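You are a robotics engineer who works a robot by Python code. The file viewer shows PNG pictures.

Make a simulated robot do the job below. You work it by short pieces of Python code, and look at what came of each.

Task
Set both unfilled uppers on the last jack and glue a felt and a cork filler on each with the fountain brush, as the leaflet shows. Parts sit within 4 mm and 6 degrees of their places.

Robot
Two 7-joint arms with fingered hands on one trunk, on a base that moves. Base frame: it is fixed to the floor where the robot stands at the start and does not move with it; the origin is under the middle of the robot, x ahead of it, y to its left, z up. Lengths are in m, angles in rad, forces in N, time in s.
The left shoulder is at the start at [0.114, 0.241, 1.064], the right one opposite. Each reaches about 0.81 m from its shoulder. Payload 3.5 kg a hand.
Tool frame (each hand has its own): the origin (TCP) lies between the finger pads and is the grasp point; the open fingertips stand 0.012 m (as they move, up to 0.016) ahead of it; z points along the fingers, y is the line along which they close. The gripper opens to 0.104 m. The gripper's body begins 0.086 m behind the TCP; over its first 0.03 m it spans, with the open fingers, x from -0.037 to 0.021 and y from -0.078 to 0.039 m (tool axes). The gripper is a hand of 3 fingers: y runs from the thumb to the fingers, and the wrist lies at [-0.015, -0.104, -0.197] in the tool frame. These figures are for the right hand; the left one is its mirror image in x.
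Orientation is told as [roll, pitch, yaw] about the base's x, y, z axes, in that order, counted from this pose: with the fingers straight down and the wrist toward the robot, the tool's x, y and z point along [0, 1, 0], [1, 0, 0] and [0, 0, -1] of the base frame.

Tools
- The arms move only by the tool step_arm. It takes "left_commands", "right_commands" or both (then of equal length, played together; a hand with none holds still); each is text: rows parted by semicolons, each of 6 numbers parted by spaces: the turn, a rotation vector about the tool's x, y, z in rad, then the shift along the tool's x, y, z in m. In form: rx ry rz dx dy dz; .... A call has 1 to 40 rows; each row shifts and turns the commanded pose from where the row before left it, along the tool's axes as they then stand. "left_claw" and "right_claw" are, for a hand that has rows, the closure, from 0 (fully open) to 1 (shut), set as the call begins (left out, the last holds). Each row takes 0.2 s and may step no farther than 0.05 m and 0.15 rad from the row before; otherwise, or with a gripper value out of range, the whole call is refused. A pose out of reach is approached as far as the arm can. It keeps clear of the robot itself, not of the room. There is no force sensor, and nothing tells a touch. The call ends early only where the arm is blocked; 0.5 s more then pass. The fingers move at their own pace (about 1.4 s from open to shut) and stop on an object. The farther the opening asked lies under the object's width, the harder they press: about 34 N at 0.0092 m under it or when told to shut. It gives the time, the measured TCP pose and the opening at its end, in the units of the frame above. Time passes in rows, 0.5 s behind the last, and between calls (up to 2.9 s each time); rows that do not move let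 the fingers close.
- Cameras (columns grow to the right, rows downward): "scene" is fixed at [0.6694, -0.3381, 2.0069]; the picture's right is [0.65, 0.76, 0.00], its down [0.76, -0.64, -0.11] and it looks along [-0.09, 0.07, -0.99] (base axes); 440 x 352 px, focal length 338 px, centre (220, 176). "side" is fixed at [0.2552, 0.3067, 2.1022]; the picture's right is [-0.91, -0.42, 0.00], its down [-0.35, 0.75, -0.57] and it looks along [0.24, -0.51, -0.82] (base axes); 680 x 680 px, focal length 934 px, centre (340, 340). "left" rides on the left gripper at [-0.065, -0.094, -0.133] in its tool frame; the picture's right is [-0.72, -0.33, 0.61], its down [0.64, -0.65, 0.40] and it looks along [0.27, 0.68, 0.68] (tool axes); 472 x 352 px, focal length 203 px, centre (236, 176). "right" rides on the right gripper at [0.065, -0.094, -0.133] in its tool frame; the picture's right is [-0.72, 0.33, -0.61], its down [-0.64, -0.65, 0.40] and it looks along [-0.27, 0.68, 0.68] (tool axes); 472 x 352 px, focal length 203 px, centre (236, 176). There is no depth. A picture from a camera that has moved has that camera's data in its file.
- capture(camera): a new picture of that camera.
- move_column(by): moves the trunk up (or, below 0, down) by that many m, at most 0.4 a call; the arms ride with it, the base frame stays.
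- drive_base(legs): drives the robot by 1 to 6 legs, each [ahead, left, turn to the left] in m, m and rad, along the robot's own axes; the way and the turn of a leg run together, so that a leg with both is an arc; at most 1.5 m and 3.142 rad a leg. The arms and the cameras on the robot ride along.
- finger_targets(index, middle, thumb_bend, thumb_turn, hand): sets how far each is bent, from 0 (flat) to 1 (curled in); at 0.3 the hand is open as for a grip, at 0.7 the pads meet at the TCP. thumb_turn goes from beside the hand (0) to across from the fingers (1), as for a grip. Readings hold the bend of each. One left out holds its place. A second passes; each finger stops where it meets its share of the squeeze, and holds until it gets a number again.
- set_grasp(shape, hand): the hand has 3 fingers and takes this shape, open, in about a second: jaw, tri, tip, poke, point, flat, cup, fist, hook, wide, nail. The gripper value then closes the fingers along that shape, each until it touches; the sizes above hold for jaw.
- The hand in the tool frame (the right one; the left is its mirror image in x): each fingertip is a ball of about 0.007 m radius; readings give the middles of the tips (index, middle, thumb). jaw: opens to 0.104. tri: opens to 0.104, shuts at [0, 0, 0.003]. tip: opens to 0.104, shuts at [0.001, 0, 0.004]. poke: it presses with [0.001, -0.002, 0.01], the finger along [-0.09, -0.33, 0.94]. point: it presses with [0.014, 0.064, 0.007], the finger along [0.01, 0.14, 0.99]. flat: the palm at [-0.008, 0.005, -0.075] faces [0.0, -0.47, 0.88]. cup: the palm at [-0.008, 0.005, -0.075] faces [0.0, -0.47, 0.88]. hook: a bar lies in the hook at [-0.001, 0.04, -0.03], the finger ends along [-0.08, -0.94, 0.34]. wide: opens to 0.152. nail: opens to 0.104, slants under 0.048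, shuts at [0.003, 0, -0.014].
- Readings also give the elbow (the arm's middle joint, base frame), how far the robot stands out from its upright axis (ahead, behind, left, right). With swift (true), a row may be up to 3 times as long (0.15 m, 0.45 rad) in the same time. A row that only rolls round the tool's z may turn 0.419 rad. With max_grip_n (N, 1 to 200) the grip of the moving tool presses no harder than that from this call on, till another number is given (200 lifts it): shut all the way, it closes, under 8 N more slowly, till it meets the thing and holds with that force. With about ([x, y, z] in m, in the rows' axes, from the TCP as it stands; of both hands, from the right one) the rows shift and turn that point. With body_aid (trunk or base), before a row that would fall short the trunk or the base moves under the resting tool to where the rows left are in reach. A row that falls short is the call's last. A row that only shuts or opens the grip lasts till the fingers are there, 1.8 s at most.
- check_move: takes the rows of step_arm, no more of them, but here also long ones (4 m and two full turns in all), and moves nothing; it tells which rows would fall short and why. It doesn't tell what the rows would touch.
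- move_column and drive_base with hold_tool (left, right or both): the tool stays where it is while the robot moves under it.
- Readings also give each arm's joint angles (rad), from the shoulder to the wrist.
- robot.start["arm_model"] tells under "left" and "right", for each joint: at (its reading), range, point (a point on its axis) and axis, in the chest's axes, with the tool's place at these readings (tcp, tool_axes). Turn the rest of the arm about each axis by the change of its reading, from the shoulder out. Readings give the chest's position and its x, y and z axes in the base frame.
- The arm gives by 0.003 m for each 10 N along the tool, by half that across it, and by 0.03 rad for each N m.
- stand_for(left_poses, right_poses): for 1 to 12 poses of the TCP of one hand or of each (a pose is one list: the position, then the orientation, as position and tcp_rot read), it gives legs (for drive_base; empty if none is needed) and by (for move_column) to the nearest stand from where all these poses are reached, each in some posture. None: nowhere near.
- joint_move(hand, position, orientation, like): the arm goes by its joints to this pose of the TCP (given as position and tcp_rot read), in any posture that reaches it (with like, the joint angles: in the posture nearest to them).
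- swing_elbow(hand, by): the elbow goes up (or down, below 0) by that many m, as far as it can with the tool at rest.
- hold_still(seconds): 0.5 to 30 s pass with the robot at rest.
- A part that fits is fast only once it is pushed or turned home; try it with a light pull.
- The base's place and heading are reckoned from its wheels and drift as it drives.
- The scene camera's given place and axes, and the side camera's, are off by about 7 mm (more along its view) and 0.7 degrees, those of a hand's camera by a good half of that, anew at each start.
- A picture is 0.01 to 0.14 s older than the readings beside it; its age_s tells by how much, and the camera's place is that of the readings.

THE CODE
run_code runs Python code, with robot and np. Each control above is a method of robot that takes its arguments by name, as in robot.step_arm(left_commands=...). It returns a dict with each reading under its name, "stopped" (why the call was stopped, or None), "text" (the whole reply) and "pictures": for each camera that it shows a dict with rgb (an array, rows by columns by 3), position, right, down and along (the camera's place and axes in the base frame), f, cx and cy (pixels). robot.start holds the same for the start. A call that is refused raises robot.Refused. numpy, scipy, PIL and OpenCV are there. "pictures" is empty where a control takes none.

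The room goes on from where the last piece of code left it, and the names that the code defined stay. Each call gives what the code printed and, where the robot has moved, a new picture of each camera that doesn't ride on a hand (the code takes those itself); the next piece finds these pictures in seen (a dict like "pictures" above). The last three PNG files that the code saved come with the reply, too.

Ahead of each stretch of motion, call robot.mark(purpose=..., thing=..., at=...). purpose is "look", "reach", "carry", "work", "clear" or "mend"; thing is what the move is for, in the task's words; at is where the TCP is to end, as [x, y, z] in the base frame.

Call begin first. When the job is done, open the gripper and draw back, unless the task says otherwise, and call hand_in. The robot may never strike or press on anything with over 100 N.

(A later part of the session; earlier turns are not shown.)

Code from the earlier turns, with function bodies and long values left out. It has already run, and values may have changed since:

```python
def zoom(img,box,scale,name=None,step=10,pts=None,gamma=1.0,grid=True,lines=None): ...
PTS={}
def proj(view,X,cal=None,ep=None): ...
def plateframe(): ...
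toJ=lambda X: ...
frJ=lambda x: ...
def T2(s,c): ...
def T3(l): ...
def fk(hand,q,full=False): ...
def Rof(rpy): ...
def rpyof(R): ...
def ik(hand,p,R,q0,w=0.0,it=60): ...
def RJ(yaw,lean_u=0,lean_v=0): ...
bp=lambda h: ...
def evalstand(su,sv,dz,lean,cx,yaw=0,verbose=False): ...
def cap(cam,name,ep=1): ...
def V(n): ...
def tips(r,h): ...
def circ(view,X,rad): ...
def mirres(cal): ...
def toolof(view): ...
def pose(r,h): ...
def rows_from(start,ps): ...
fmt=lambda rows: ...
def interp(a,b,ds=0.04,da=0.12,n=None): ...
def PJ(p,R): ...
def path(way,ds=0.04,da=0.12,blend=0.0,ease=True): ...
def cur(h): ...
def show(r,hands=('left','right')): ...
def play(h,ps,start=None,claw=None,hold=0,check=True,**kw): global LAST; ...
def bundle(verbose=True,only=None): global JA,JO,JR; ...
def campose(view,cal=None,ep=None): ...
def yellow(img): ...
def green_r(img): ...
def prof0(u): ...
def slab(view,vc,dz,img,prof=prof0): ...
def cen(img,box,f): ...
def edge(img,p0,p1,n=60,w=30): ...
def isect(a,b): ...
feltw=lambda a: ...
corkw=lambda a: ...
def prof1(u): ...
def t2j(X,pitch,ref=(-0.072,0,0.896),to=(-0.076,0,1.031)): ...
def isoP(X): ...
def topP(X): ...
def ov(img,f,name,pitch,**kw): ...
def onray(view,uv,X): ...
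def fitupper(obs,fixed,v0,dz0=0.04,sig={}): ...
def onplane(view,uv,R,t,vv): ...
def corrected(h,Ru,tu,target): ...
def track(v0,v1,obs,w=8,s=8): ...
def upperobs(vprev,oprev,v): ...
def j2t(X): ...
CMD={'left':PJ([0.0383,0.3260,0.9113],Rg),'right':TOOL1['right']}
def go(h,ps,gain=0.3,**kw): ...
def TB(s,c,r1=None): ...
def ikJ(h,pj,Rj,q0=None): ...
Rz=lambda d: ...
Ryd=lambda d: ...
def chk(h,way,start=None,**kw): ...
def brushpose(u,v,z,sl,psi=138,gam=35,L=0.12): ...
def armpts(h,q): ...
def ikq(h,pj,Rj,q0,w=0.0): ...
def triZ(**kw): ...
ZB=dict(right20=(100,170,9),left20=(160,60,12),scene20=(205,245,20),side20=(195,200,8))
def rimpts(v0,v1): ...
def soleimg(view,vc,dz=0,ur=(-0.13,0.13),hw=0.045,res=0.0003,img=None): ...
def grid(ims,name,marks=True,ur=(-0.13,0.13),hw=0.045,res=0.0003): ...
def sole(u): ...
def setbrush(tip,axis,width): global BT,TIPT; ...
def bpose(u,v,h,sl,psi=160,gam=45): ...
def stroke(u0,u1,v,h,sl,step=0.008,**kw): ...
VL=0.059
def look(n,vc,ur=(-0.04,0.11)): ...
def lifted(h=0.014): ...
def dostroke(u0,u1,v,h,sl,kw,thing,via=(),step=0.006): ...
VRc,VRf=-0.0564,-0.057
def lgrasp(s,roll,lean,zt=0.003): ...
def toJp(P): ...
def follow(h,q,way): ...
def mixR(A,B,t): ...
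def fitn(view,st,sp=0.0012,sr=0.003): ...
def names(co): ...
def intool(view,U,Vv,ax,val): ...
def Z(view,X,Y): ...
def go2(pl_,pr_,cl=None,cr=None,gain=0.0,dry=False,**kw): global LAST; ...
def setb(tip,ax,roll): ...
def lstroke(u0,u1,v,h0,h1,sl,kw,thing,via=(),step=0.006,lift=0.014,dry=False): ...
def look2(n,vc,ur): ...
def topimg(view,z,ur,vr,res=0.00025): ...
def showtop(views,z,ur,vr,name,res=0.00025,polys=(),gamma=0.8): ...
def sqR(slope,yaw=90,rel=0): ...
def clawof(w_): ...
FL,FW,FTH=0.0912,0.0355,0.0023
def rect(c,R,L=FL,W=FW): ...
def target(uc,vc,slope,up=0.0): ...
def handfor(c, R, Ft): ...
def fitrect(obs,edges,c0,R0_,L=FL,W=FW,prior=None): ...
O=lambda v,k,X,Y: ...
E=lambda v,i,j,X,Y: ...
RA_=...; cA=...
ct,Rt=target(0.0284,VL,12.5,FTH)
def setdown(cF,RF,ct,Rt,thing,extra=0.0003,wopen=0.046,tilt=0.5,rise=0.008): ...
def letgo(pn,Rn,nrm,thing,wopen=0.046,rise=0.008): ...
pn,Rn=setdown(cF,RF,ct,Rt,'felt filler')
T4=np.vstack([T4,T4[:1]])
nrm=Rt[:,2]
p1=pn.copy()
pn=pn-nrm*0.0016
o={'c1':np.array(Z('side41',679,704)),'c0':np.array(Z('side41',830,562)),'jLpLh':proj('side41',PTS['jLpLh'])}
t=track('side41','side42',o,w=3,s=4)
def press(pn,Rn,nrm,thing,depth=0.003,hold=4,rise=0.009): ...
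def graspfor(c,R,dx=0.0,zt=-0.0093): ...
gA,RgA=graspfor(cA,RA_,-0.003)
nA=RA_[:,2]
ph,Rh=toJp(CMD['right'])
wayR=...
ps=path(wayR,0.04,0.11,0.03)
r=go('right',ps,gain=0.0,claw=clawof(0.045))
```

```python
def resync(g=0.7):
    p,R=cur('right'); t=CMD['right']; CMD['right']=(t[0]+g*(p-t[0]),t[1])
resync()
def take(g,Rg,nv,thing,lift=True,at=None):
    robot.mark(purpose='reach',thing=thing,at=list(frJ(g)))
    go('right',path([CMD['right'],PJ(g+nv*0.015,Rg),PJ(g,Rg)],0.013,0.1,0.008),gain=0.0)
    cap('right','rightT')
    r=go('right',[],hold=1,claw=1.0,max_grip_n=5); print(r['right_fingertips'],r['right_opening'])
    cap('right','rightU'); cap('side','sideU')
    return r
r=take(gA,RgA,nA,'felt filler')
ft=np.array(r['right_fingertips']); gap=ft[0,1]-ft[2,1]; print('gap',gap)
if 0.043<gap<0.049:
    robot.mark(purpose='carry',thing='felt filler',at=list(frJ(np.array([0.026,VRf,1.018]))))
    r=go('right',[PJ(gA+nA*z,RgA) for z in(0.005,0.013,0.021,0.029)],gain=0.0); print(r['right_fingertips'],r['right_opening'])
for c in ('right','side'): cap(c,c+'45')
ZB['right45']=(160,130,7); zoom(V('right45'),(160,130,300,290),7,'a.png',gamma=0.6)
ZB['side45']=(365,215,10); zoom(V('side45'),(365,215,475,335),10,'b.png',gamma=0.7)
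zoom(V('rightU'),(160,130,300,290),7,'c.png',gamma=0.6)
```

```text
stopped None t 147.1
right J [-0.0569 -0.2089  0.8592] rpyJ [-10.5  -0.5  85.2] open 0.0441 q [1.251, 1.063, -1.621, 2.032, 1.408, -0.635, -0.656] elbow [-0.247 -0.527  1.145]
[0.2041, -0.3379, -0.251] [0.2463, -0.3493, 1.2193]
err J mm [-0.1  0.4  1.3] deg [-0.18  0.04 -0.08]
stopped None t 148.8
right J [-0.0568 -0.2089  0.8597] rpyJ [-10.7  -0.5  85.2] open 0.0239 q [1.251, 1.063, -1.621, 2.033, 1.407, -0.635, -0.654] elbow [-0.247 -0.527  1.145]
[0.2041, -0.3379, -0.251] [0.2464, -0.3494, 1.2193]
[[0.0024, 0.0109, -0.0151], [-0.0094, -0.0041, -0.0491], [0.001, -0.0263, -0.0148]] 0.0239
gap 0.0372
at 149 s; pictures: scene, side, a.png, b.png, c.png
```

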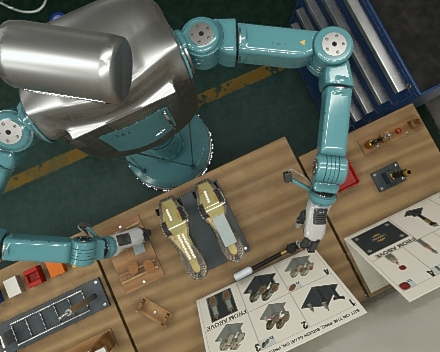

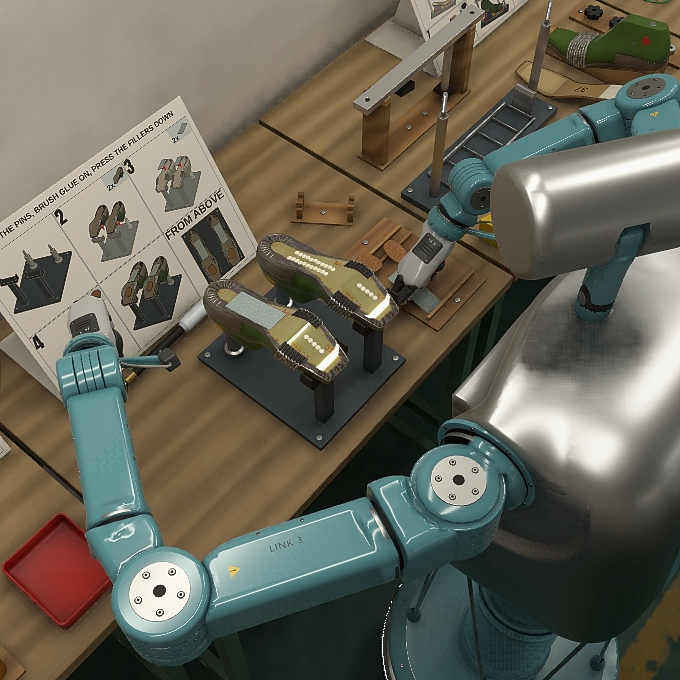

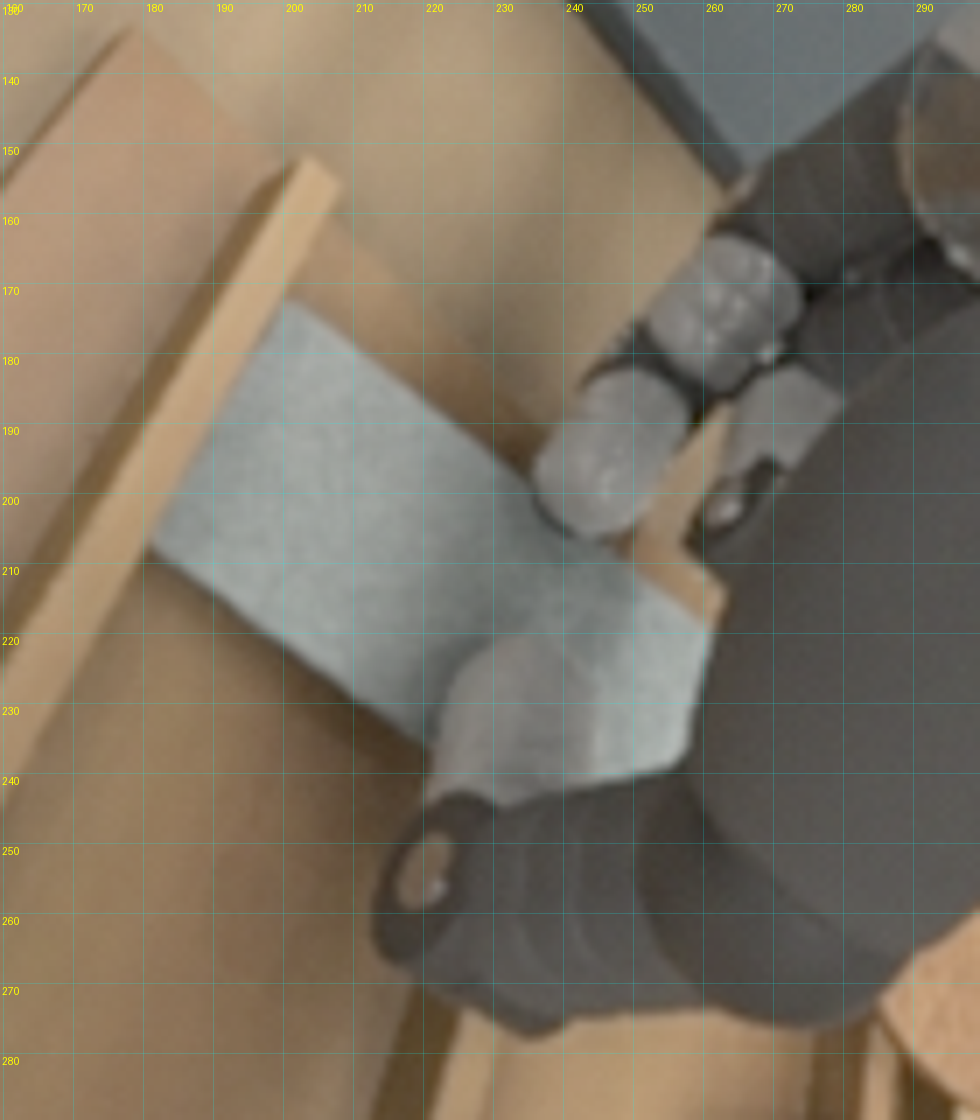

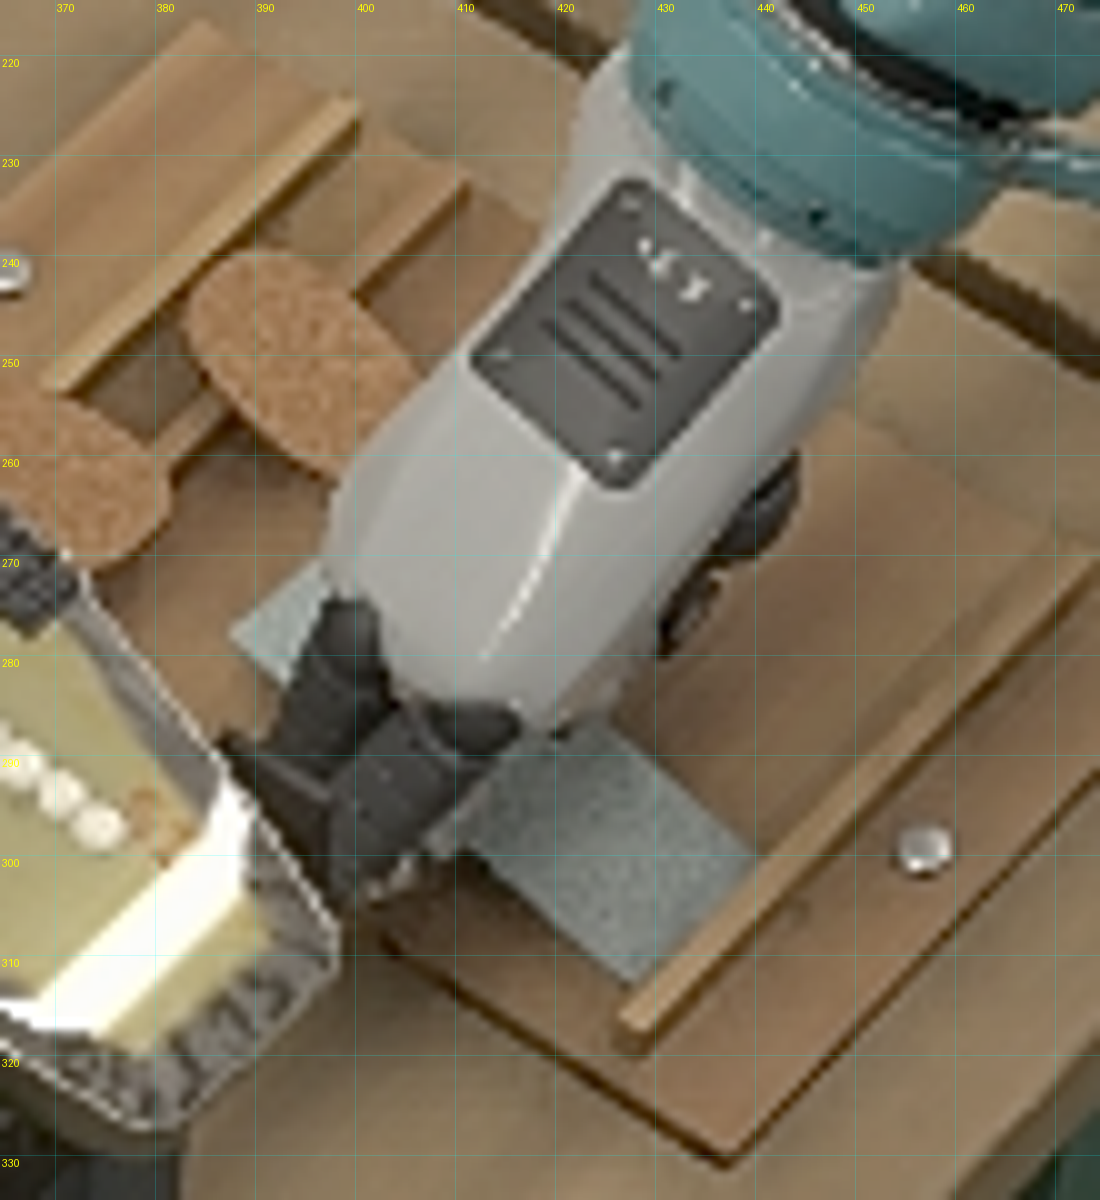

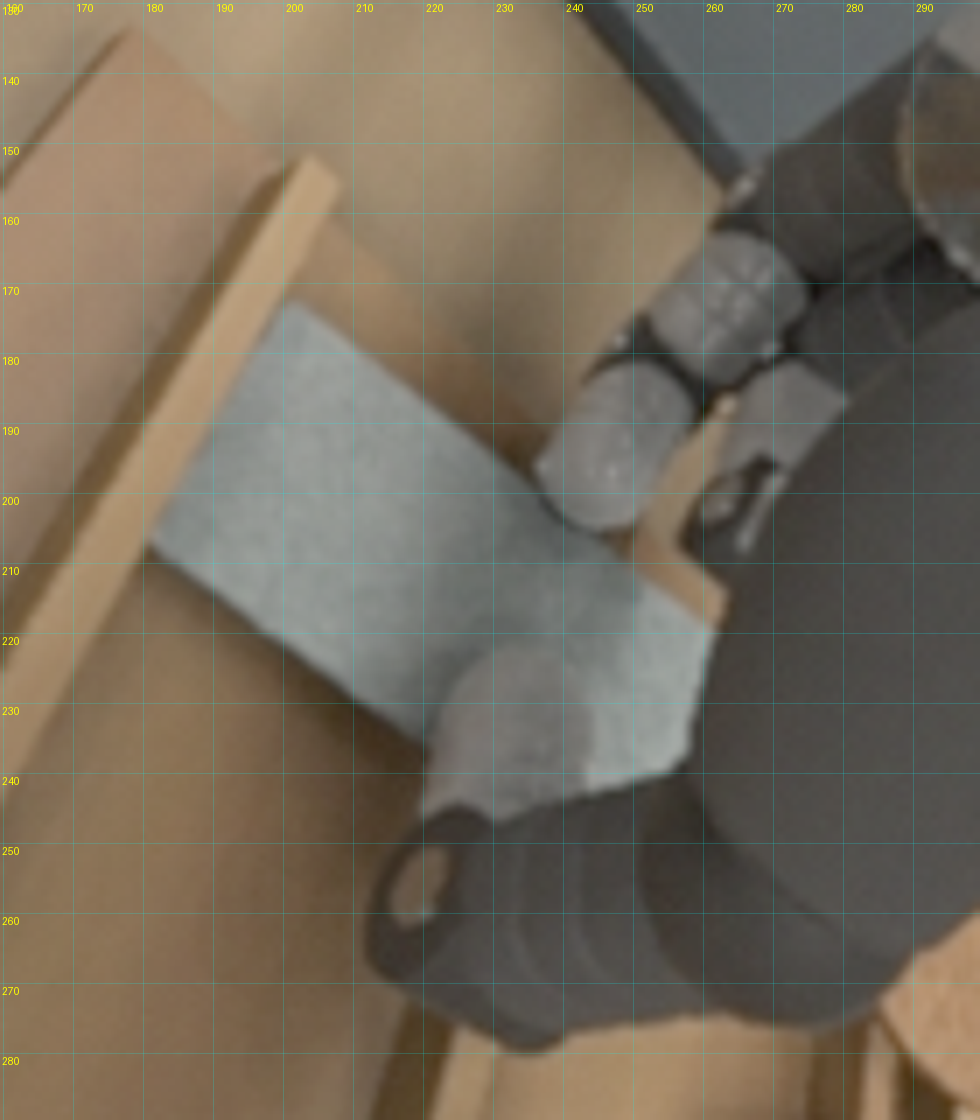

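```python
ZB['rightT']=(160,130,7); zoom(V('rightT'),(160,130,300,290),7,'a.png',gamma=0.6,lines=[proj('rightT',frJ(rect(cA,RA_))[[0,1,2,3,0]])-0.5])
PTS['railNL']=frJ(np.array([-0.1098,-0.1884,0.8660]))
print((proj('right45',PTS['railNL'])-[160,130])*7,(proj('right45',PTS['tNL'])-[160,130])*7)
cA2,RA2=fitrect([O('right45',1,290,297),O('side45',1,640,992),O('side45',2,226,634)],[E('right45',1,2,710,635),E('right45',0,3,430,745),E('right45',0,3,148,543),E('side45',1,2,470,851),E('side45',0,3,755,857),E('side45',0,3,600,722),E('side45',2,3,318,562)],cA,RA_)
pr,Rr=toJp(cur('right')); print('felt in tool',((cA2-pr)@Rr).round(4),'first place',((cA-pr)@Rr).round(4))
print(robot.check_move(right_commands='0 0 0 0 0 0')['text'])
```

```text
[337.19722725 182.18011844] [149.11626432  36.12457268]
centre [-0.06   -0.2189  0.8658] yaw,slope,roll [ -3.1 -10.6   1. ] res [ 0.6  0.5 -0.2  0.4  0.8  0.7  0.2  0.1 -0.1 -0.2 -0.1 -0.1 -0.5]
felt in tool [ 0.0012 -0.0102 -0.0065] first place [-0.0015 -0.0013 -0.0076]
every row is in reach
right fingertips at the last pose, as now bent (base frame): [[0.551, -0.596, 0.872], [0.552, -0.611, 0.91], [0.543, -0.627, 0.872]]
at 149 s; pictures: scene, side, a.png
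```

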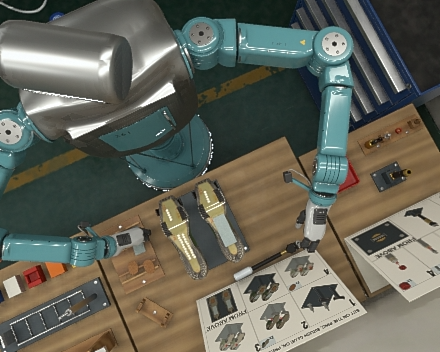

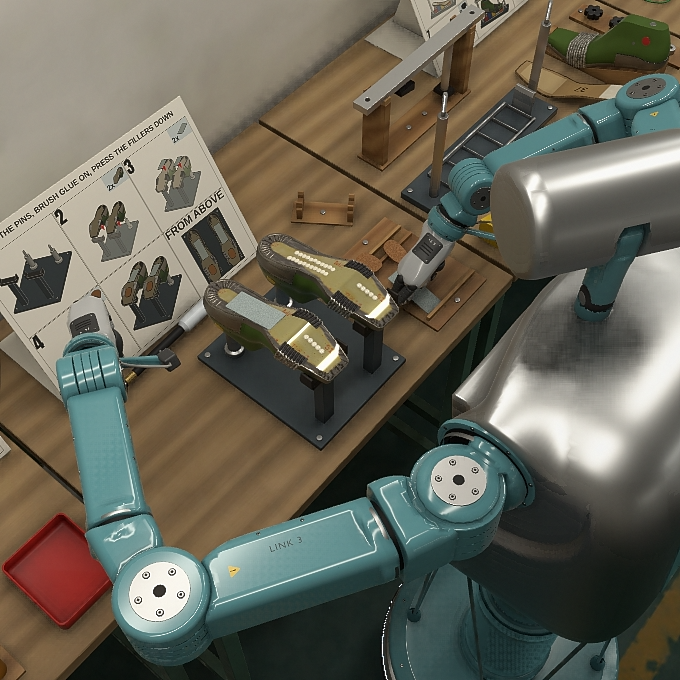

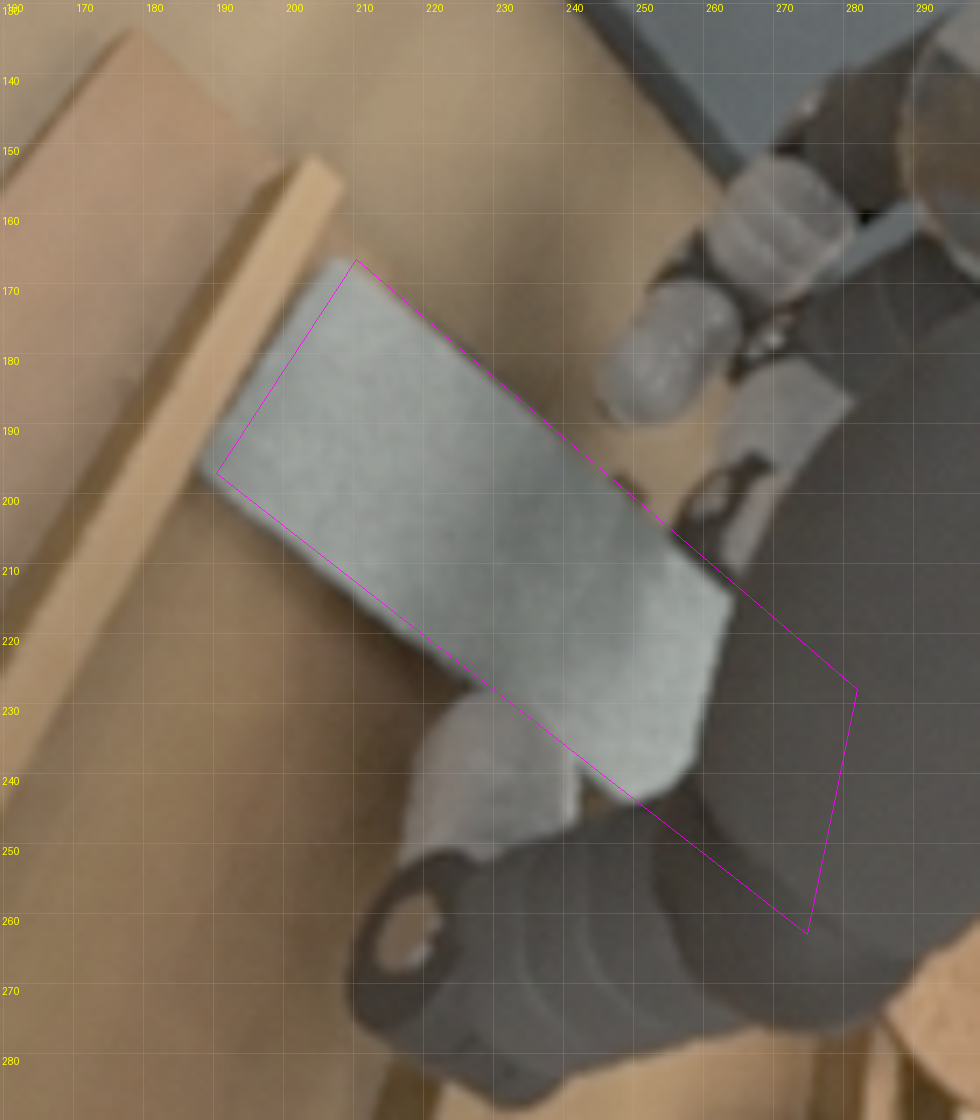

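```python
pc,Rc=toJp(CMD['right'])
robot.mark(purpose='mend',thing='felt filler',at=list(frJ(pc+Rc@[0,-0.0095,0.004])))
Rc2=Rz(1.5)@Rc
r=go('right',[PJ(pc+Rc@[0,-0.003,-0.0025],Rc),PJ(pc+Rc@[0,-0.0092,-0.0025],Rc2)],gain=0.0,claw=clawof(0.046))
print(r['right_fingertips'])
for c in ('right','side'): cap(c,c+'46')
ZB['right46']=(160,110,7); zoom(V('right46'),(160,110,300,270),7,'a.png',gamma=0.6,pts=[proj('right46',PTS[k])-0.5 for k in('railNL','tNL')])
ZB['side46']=(365,215,10); zoom(V('side46'),(365,215,475,335),10,'b.png',gamma=0.7)
```

```text
stopped None t 150.0
right J [-0.0567 -0.2191  0.8604] rpyJ [-10.7  -0.7  86.6] open 0.0454 q [1.251, 1.093, -1.614, 2.03, 1.478, -0.637, -0.75] elbow [-0.254 -0.534  1.148]
[0.2041, -0.3379, -0.251] [0.2464, -0.3494, 1.2193]
err J mm [ 1.3 -0.6  0.1] deg [ 0.09 -0.15 -0.21]
[[0.0011, 0.031, -0.0143], [-0.0093, -0.0036, -0.0472], [0.0006, -0.0311, -0.0139]]
at 150 s; pictures: scene, side, a.png, b.png
```

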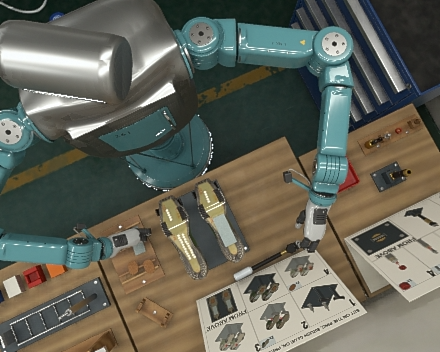

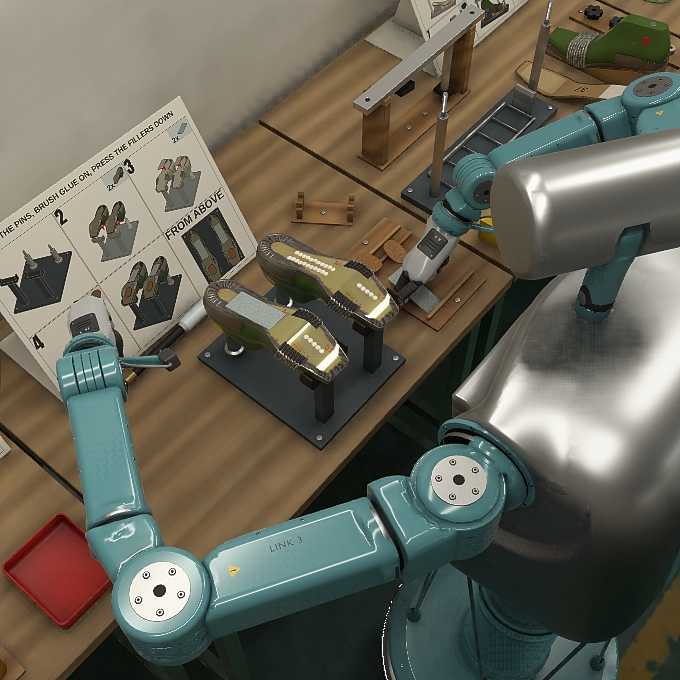

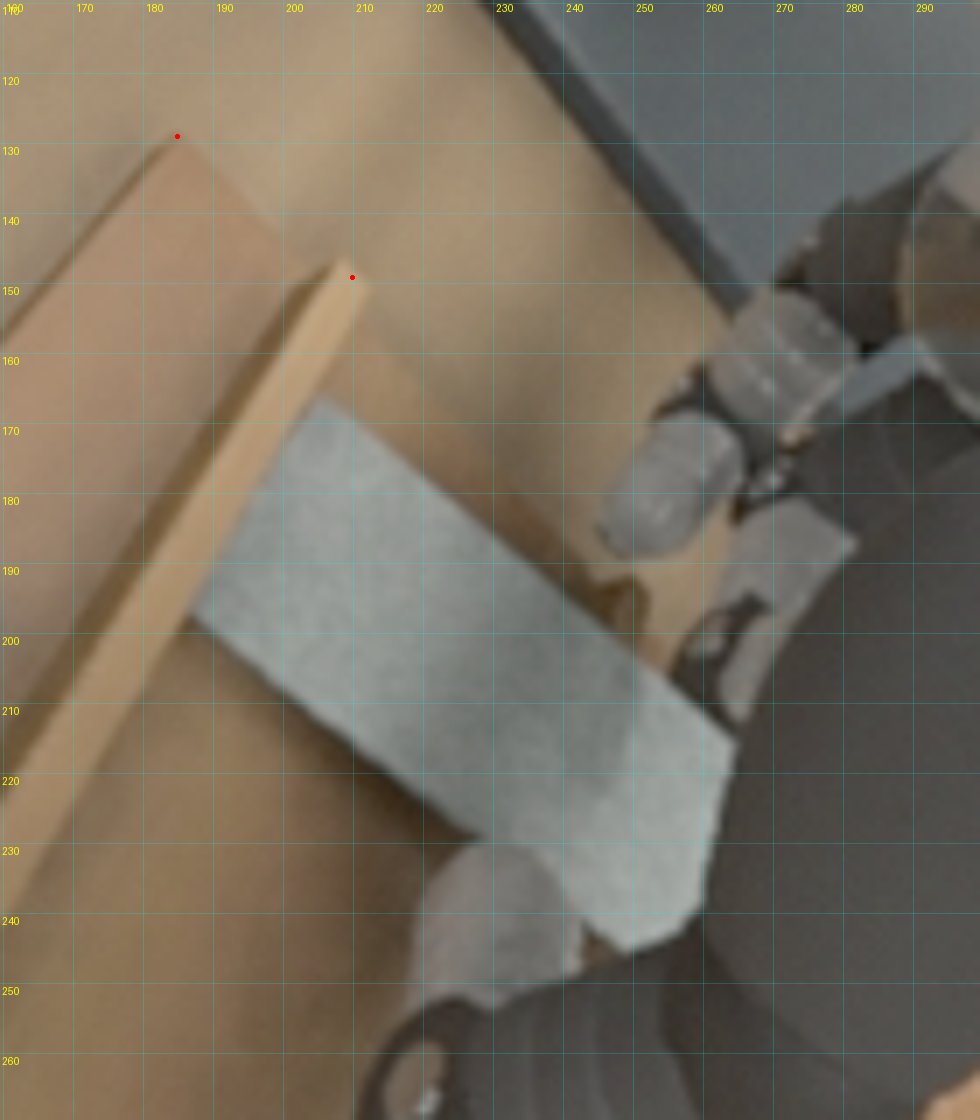

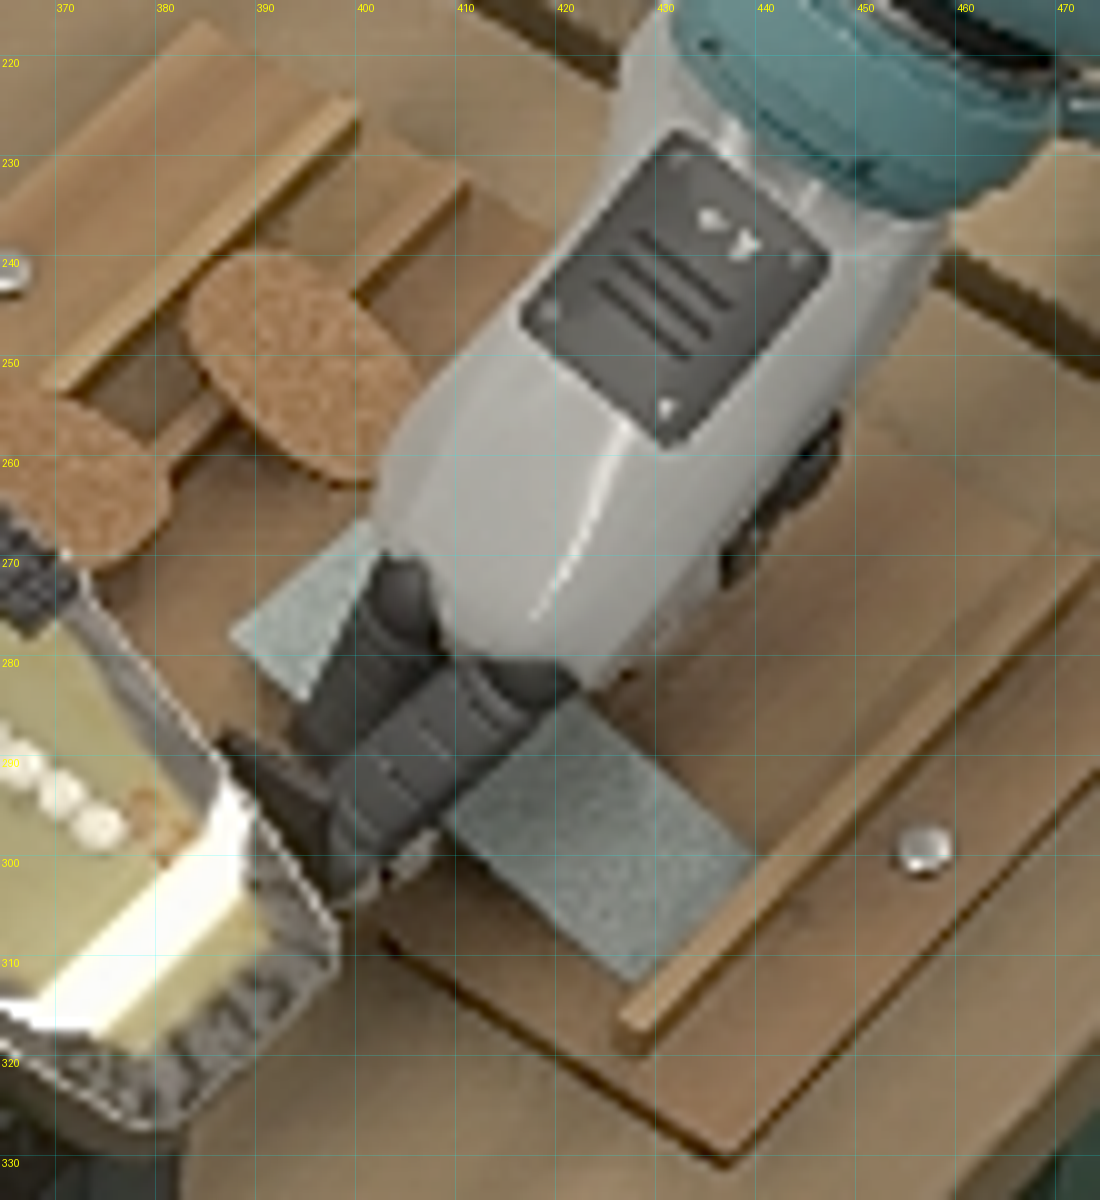

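```python
cA2,RA2=fitrect([O('right46',1,322,393),O('side46',1,640,992),O('side46',2,226,634)],[E('right46',1,2,735,738),E('right46',0,3,470,836),E('right46',0,3,192,614),E('side46',1,2,447,830),E('side46',0,3,755,857),E('side46',0,3,580,706),E('side46',2,3,362,520)],cA2,RA2)
pr,Rr=toJp(cur('right')); ft_=(cA2-pr)@Rr; print('felt in tool',ft_.round(4))
pc,Rc=toJp(CMD['right'])
dz=ft_[2]+0.0107; print(dz)
g2=pc+Rc@np.array([0.0003,ft_[1]+0.001,dz])
robot.mark(purpose='mend',thing='felt filler',at=list(frJ(g2)))
go('right',[PJ(pc+(g2-pc)*0.6,Rc),PJ(g2,Rc)],gain=0.0)
cap('right','rightT')
r=go('right',[],hold=1,claw=1.0,max_grip_n=5); ft=np.array(r['right_fingertips']); gap=ft[0,1]-ft[2,1]; print(ft,'gap',gap)
cap('right','rightU')
if 0.043<gap<0.050:
    robot.mark(purpose='carry',thing='felt filler',at=list(frJ(np.array([0.026,VRf,1.018]))))
    r=go('right',[PJ(g2+np.array([0.1,0,1])*z,Rc) for z in(0.005,0.013,0.021,0.029)],gain=0.0); print(r['right_fingertips'],r['right_opening'])
for c in ('right','side'): cap(c,c+'47')
ZB['right47']=(160,130,7); zoom(V('right47'),(160,130,300,290),7,'a.png',gamma=0.6)
ZB['side47']=(365,215,10); zoom(V('side47'),(365,215,475,335),10,'b.png',gamma=0.7)
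zoom(V('rightU'),(160,130,300,290),7,'c.png',gamma=0.6)
```

```text
centre [-0.0588 -0.2186  0.8665] yaw,slope,roll [ -2.9 -10.5   2.5] res [-0.  -0.4 -0.7 -0.3  0.1  0.1 -0.3  0.5 -0.5 -0.2 -0.  -0.  -0. ]
felt in tool [ 0.0009  0.0004 -0.0064]
0.004286258019477833
stopped None t 150.9
right J [-0.0588 -0.2174  0.856 ] rpyJ [-10.7  -0.7  86.6] open 0.0453 q [1.241, 1.082, -1.62, 2.019, 1.466, -0.628, -0.749] elbow [-0.25  -0.527  1.144]
[0.2041, -0.3379, -0.251] [0.2464, -0.3493, 1.2193]
err J mm [-1.4 -0.4 -0. ] deg [ 0.09 -0.15 -0.21]
stopped None t 152.4
right J [-0.0589 -0.218   0.857 ] rpyJ [-10.8  -0.8  86.7] open 0.0308 q [1.243, 1.084, -1.618, 2.019, 1.471, -0.63, -0.752] elbow [-0.25  -0.527  1.144]
[0.2041, -0.3379, -0.251] [0.2462, -0.3494, 1.2193]
[[ 0.0021  0.023  -0.0142]
 [-0.0093 -0.0037 -0.0513]
 [ 0.0023 -0.0248 -0.0142]] gap 0.047799999999999995
stopped None t 153.7
right J [-0.0571 -0.2168  0.8851] rpyJ [-10.8  -0.8  86.7] open 0.0306 q [1.288, 1.108, -1.583, 2.066, 1.501, -0.689, -0.723] elbow [-0.251 -0.535  1.155]
[0.2041, -0.3379, -0.251] [0.2464, -0.3493, 1.2193]
err J mm [-2.6  0.2  0.1] deg [ 0.15 -0.21 -0.15]
[[0.0021, 0.023, -0.0142], [-0.009, -0.0044, -0.0556], [0.0023, -0.0248, -0.0142]] 0.0306
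at 154 s; pictures: scene, side, a.png, b.png, c.png
```

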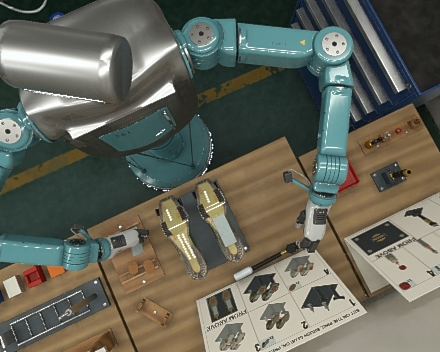

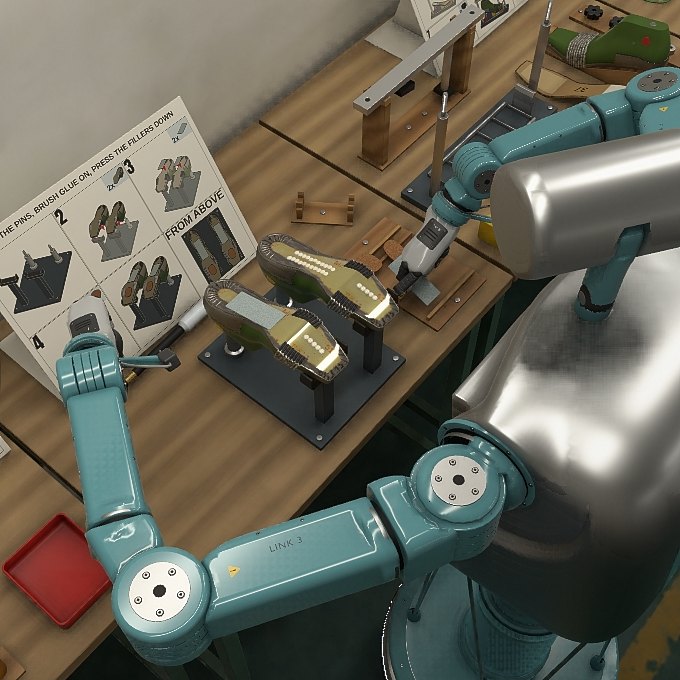

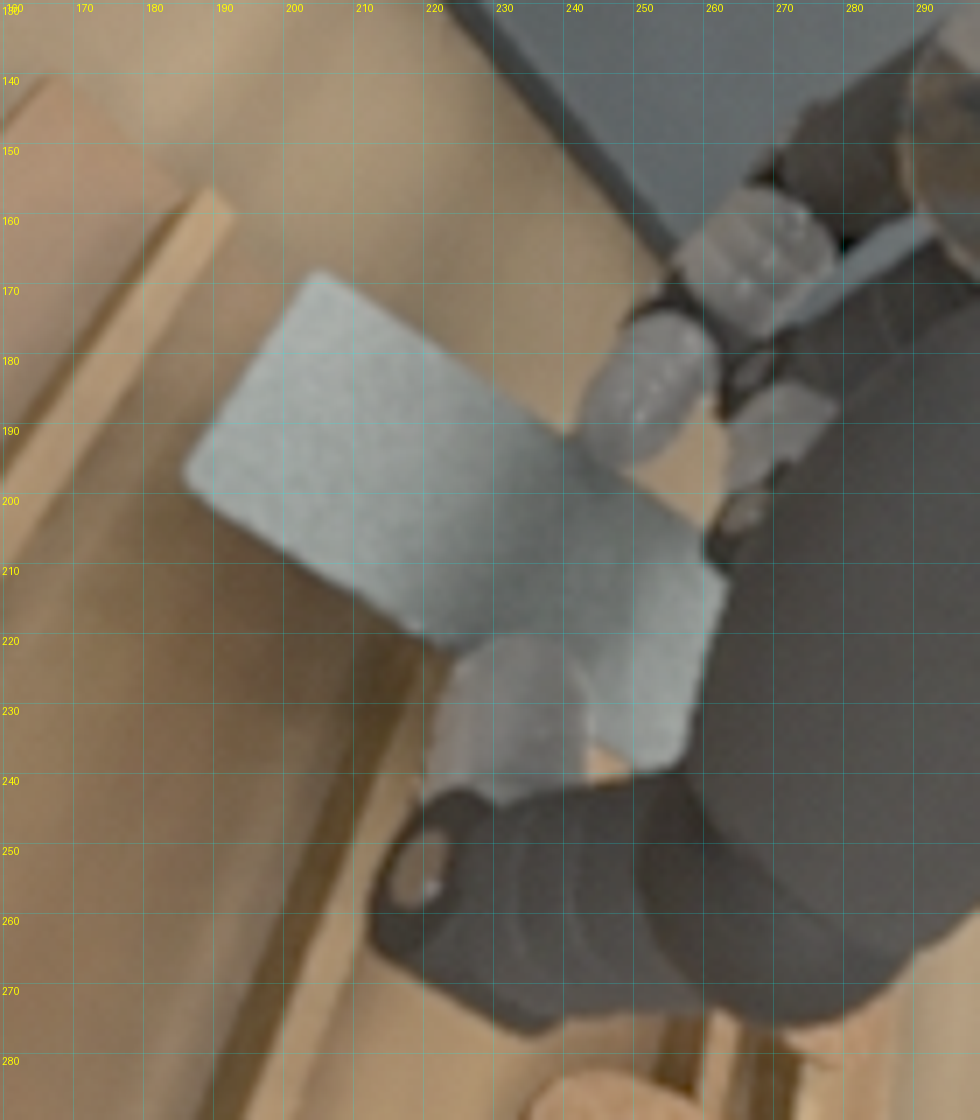

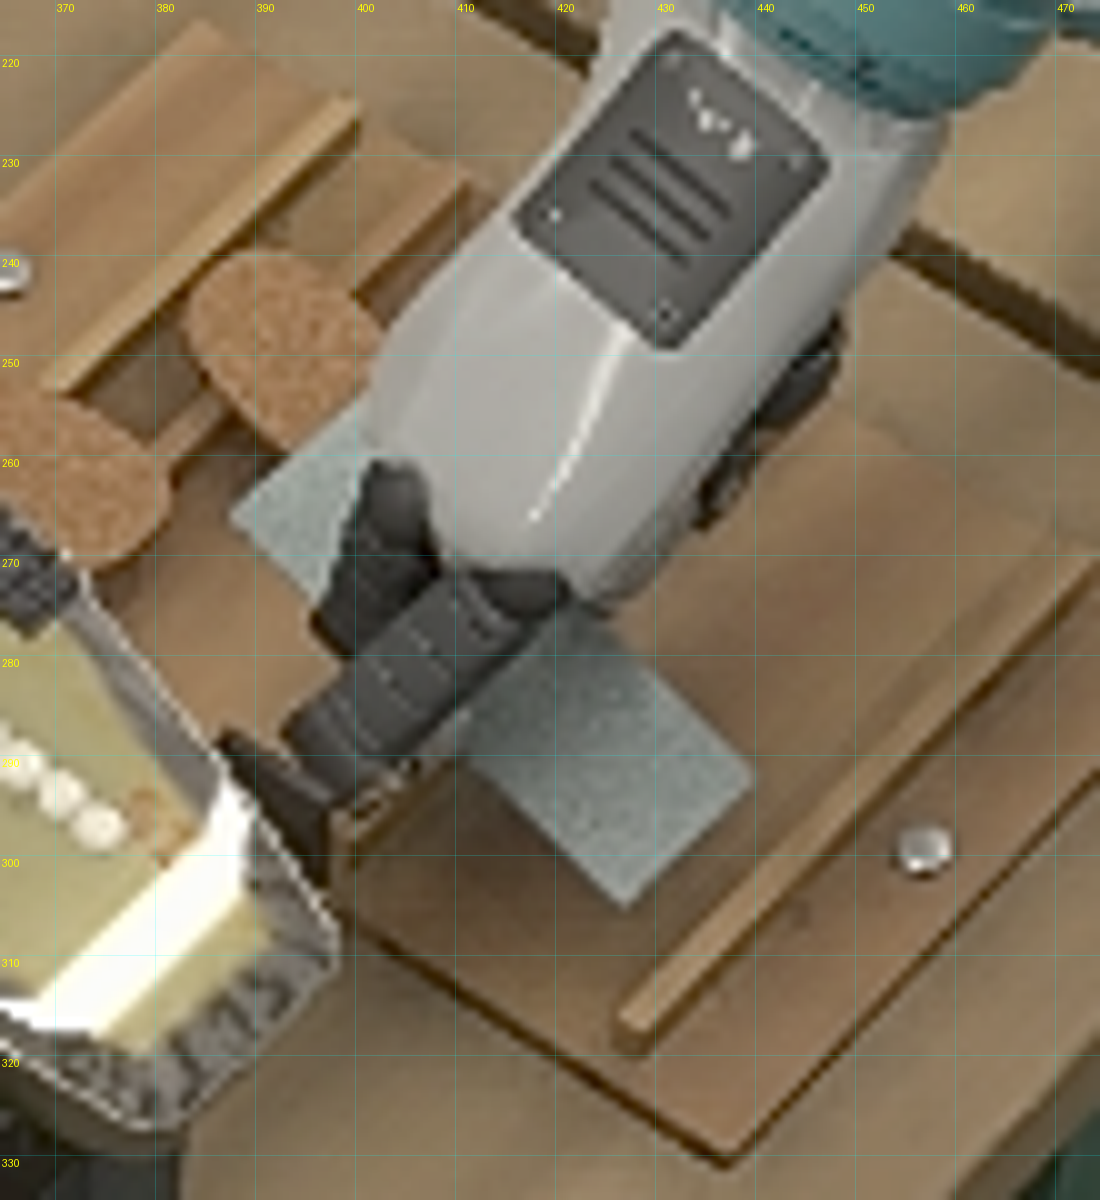

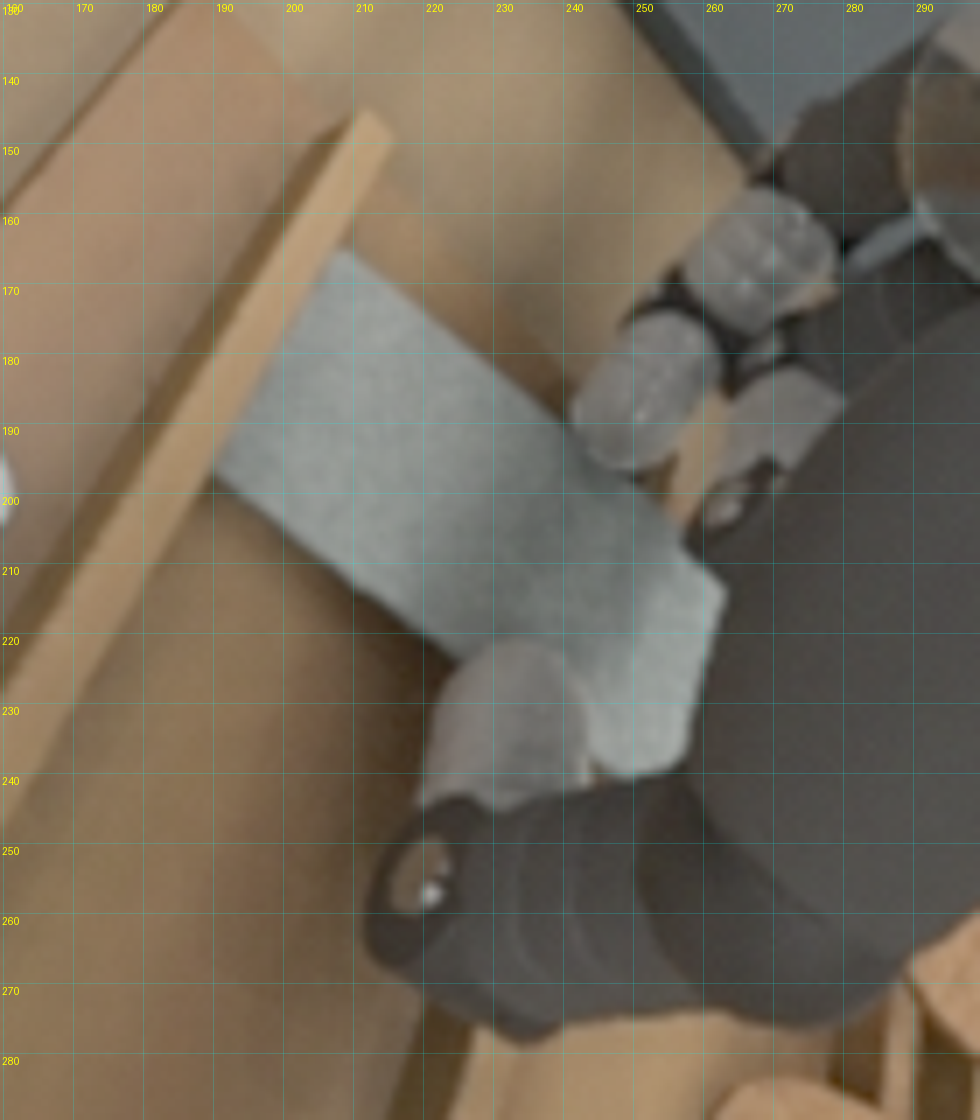

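```python
cF,RF=fitrect([O('right47',1,317,266),O('right47',0,178,473),O('side47',1,625,911),O('side47',0,758,777),O('side47',2,226,516)],[E('right47',1,2,725,575),E('right47',0,3,440,650),E('right47',0,3,632,768),E('side47',2,3,362,402)],cA2+[0,0,0.029],RA2)
pr,Rr=toJp(cur('right')); FtA=((cF-pr)@Rr,Rr.T@RF); print(FtA[0].round(4),FtA[1].round(3))
TOP=0.0011
ph,Rh=handfor(*target(0.0284,VRf,12.5,TOP+0.017),FtA); print(ph,Rh[:,2])
pc,Rc=toJp(CMD['right'])
wayR=[CMD['right'],PJ(pc+[0.002,0,0.04],Rc),PJ(np.array([-0.03,-0.2,1.04]),mixR(Rc,Rh,0.5)),PJ(np.array([0.015,-0.125,1.075]),mixR(Rc,Rh,0.9)),PJ(ph+[0.006,-0.01,0.028],Rh),PJ(ph,Rh)]
ps=path(wayR,0.032,0.11,0.03); print(np.array([toJ(p) for p,R in ps]).round(3))
r=go('right',ps,gain=0.0); print(r['right_fingertips'],r['right_opening'])
for c in ('right','side','scene'): cap(c,c+'48')
ZB['right48']=(110,110,6); zoom(V('right48'),(110,110,300,290),6,'a.png',gamma=0.7,pts=[proj('right48',PTS[k])-0.5 for k in PTS if k.startswith('jR')])
ZB['side48']=(255,205,9); zoom(V('side48'),(255,205,375,315),9,'b.png',gamma=0.8)
ZB['scene48']=(150,195,12); zoom(V('scene48'),(150,195,230,285),12,'c.png',gamma=0.8)
```

```text
centre [-0.0578 -0.2179  0.8928] yaw,slope,roll [ -3.4 -17.4  -3.4] res [ 0.1  0.9  0.9  0.  -0.   0.3  1.   0.6  0.6  0.7  0.9  0.4 -1.  -0.6]
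[-0.0008 -0.0011 -0.0077] [[-0.993 -0.005  0.115]
 [ 0.003  0.997  0.072]
 [-0.115  0.072 -0.991]]
[ 0.02909386 -0.05538853  1.03513893] [-0.32630613  0.0723446  -0.94249168]
[[-0.054 -0.217  0.9  ]
 [-0.051 -0.216  0.931]
 [-0.045 -0.212  0.961]
 [-0.04  -0.207  0.991]
 [-0.034 -0.203  1.021]
 [-0.023 -0.189  1.045]
 [-0.009 -0.164  1.057]
 [ 0.006 -0.14   1.068]
 [ 0.019 -0.113  1.072]
 [ 0.029 -0.084  1.067]
 [ 0.032 -0.061  1.049]
 [ 0.029 -0.055  1.035]]
stopped None t 156.5
right J [ 0.0277 -0.0532  1.0353] rpyJ [19.4 -4.1 89.1] open 0.0305 q [1.59, 0.344, -1.422, 1.154, 2.161, -1.319, -0.719] elbow [-0.108 -0.353  1.196]
[0.2041, -0.3379, -0.251] [0.246, -0.349, 1.2199]
err J mm [-1.4  2.2  0.2] deg [0.05 0.24 0.24]
[[0.0021, 0.023, -0.0142], [-0.009, -0.0044, -0.0556], [0.002, -0.0224, -0.0149]] 0.0305
at 157 s; pictures: scene, side, a.png, b.png, c.png
```

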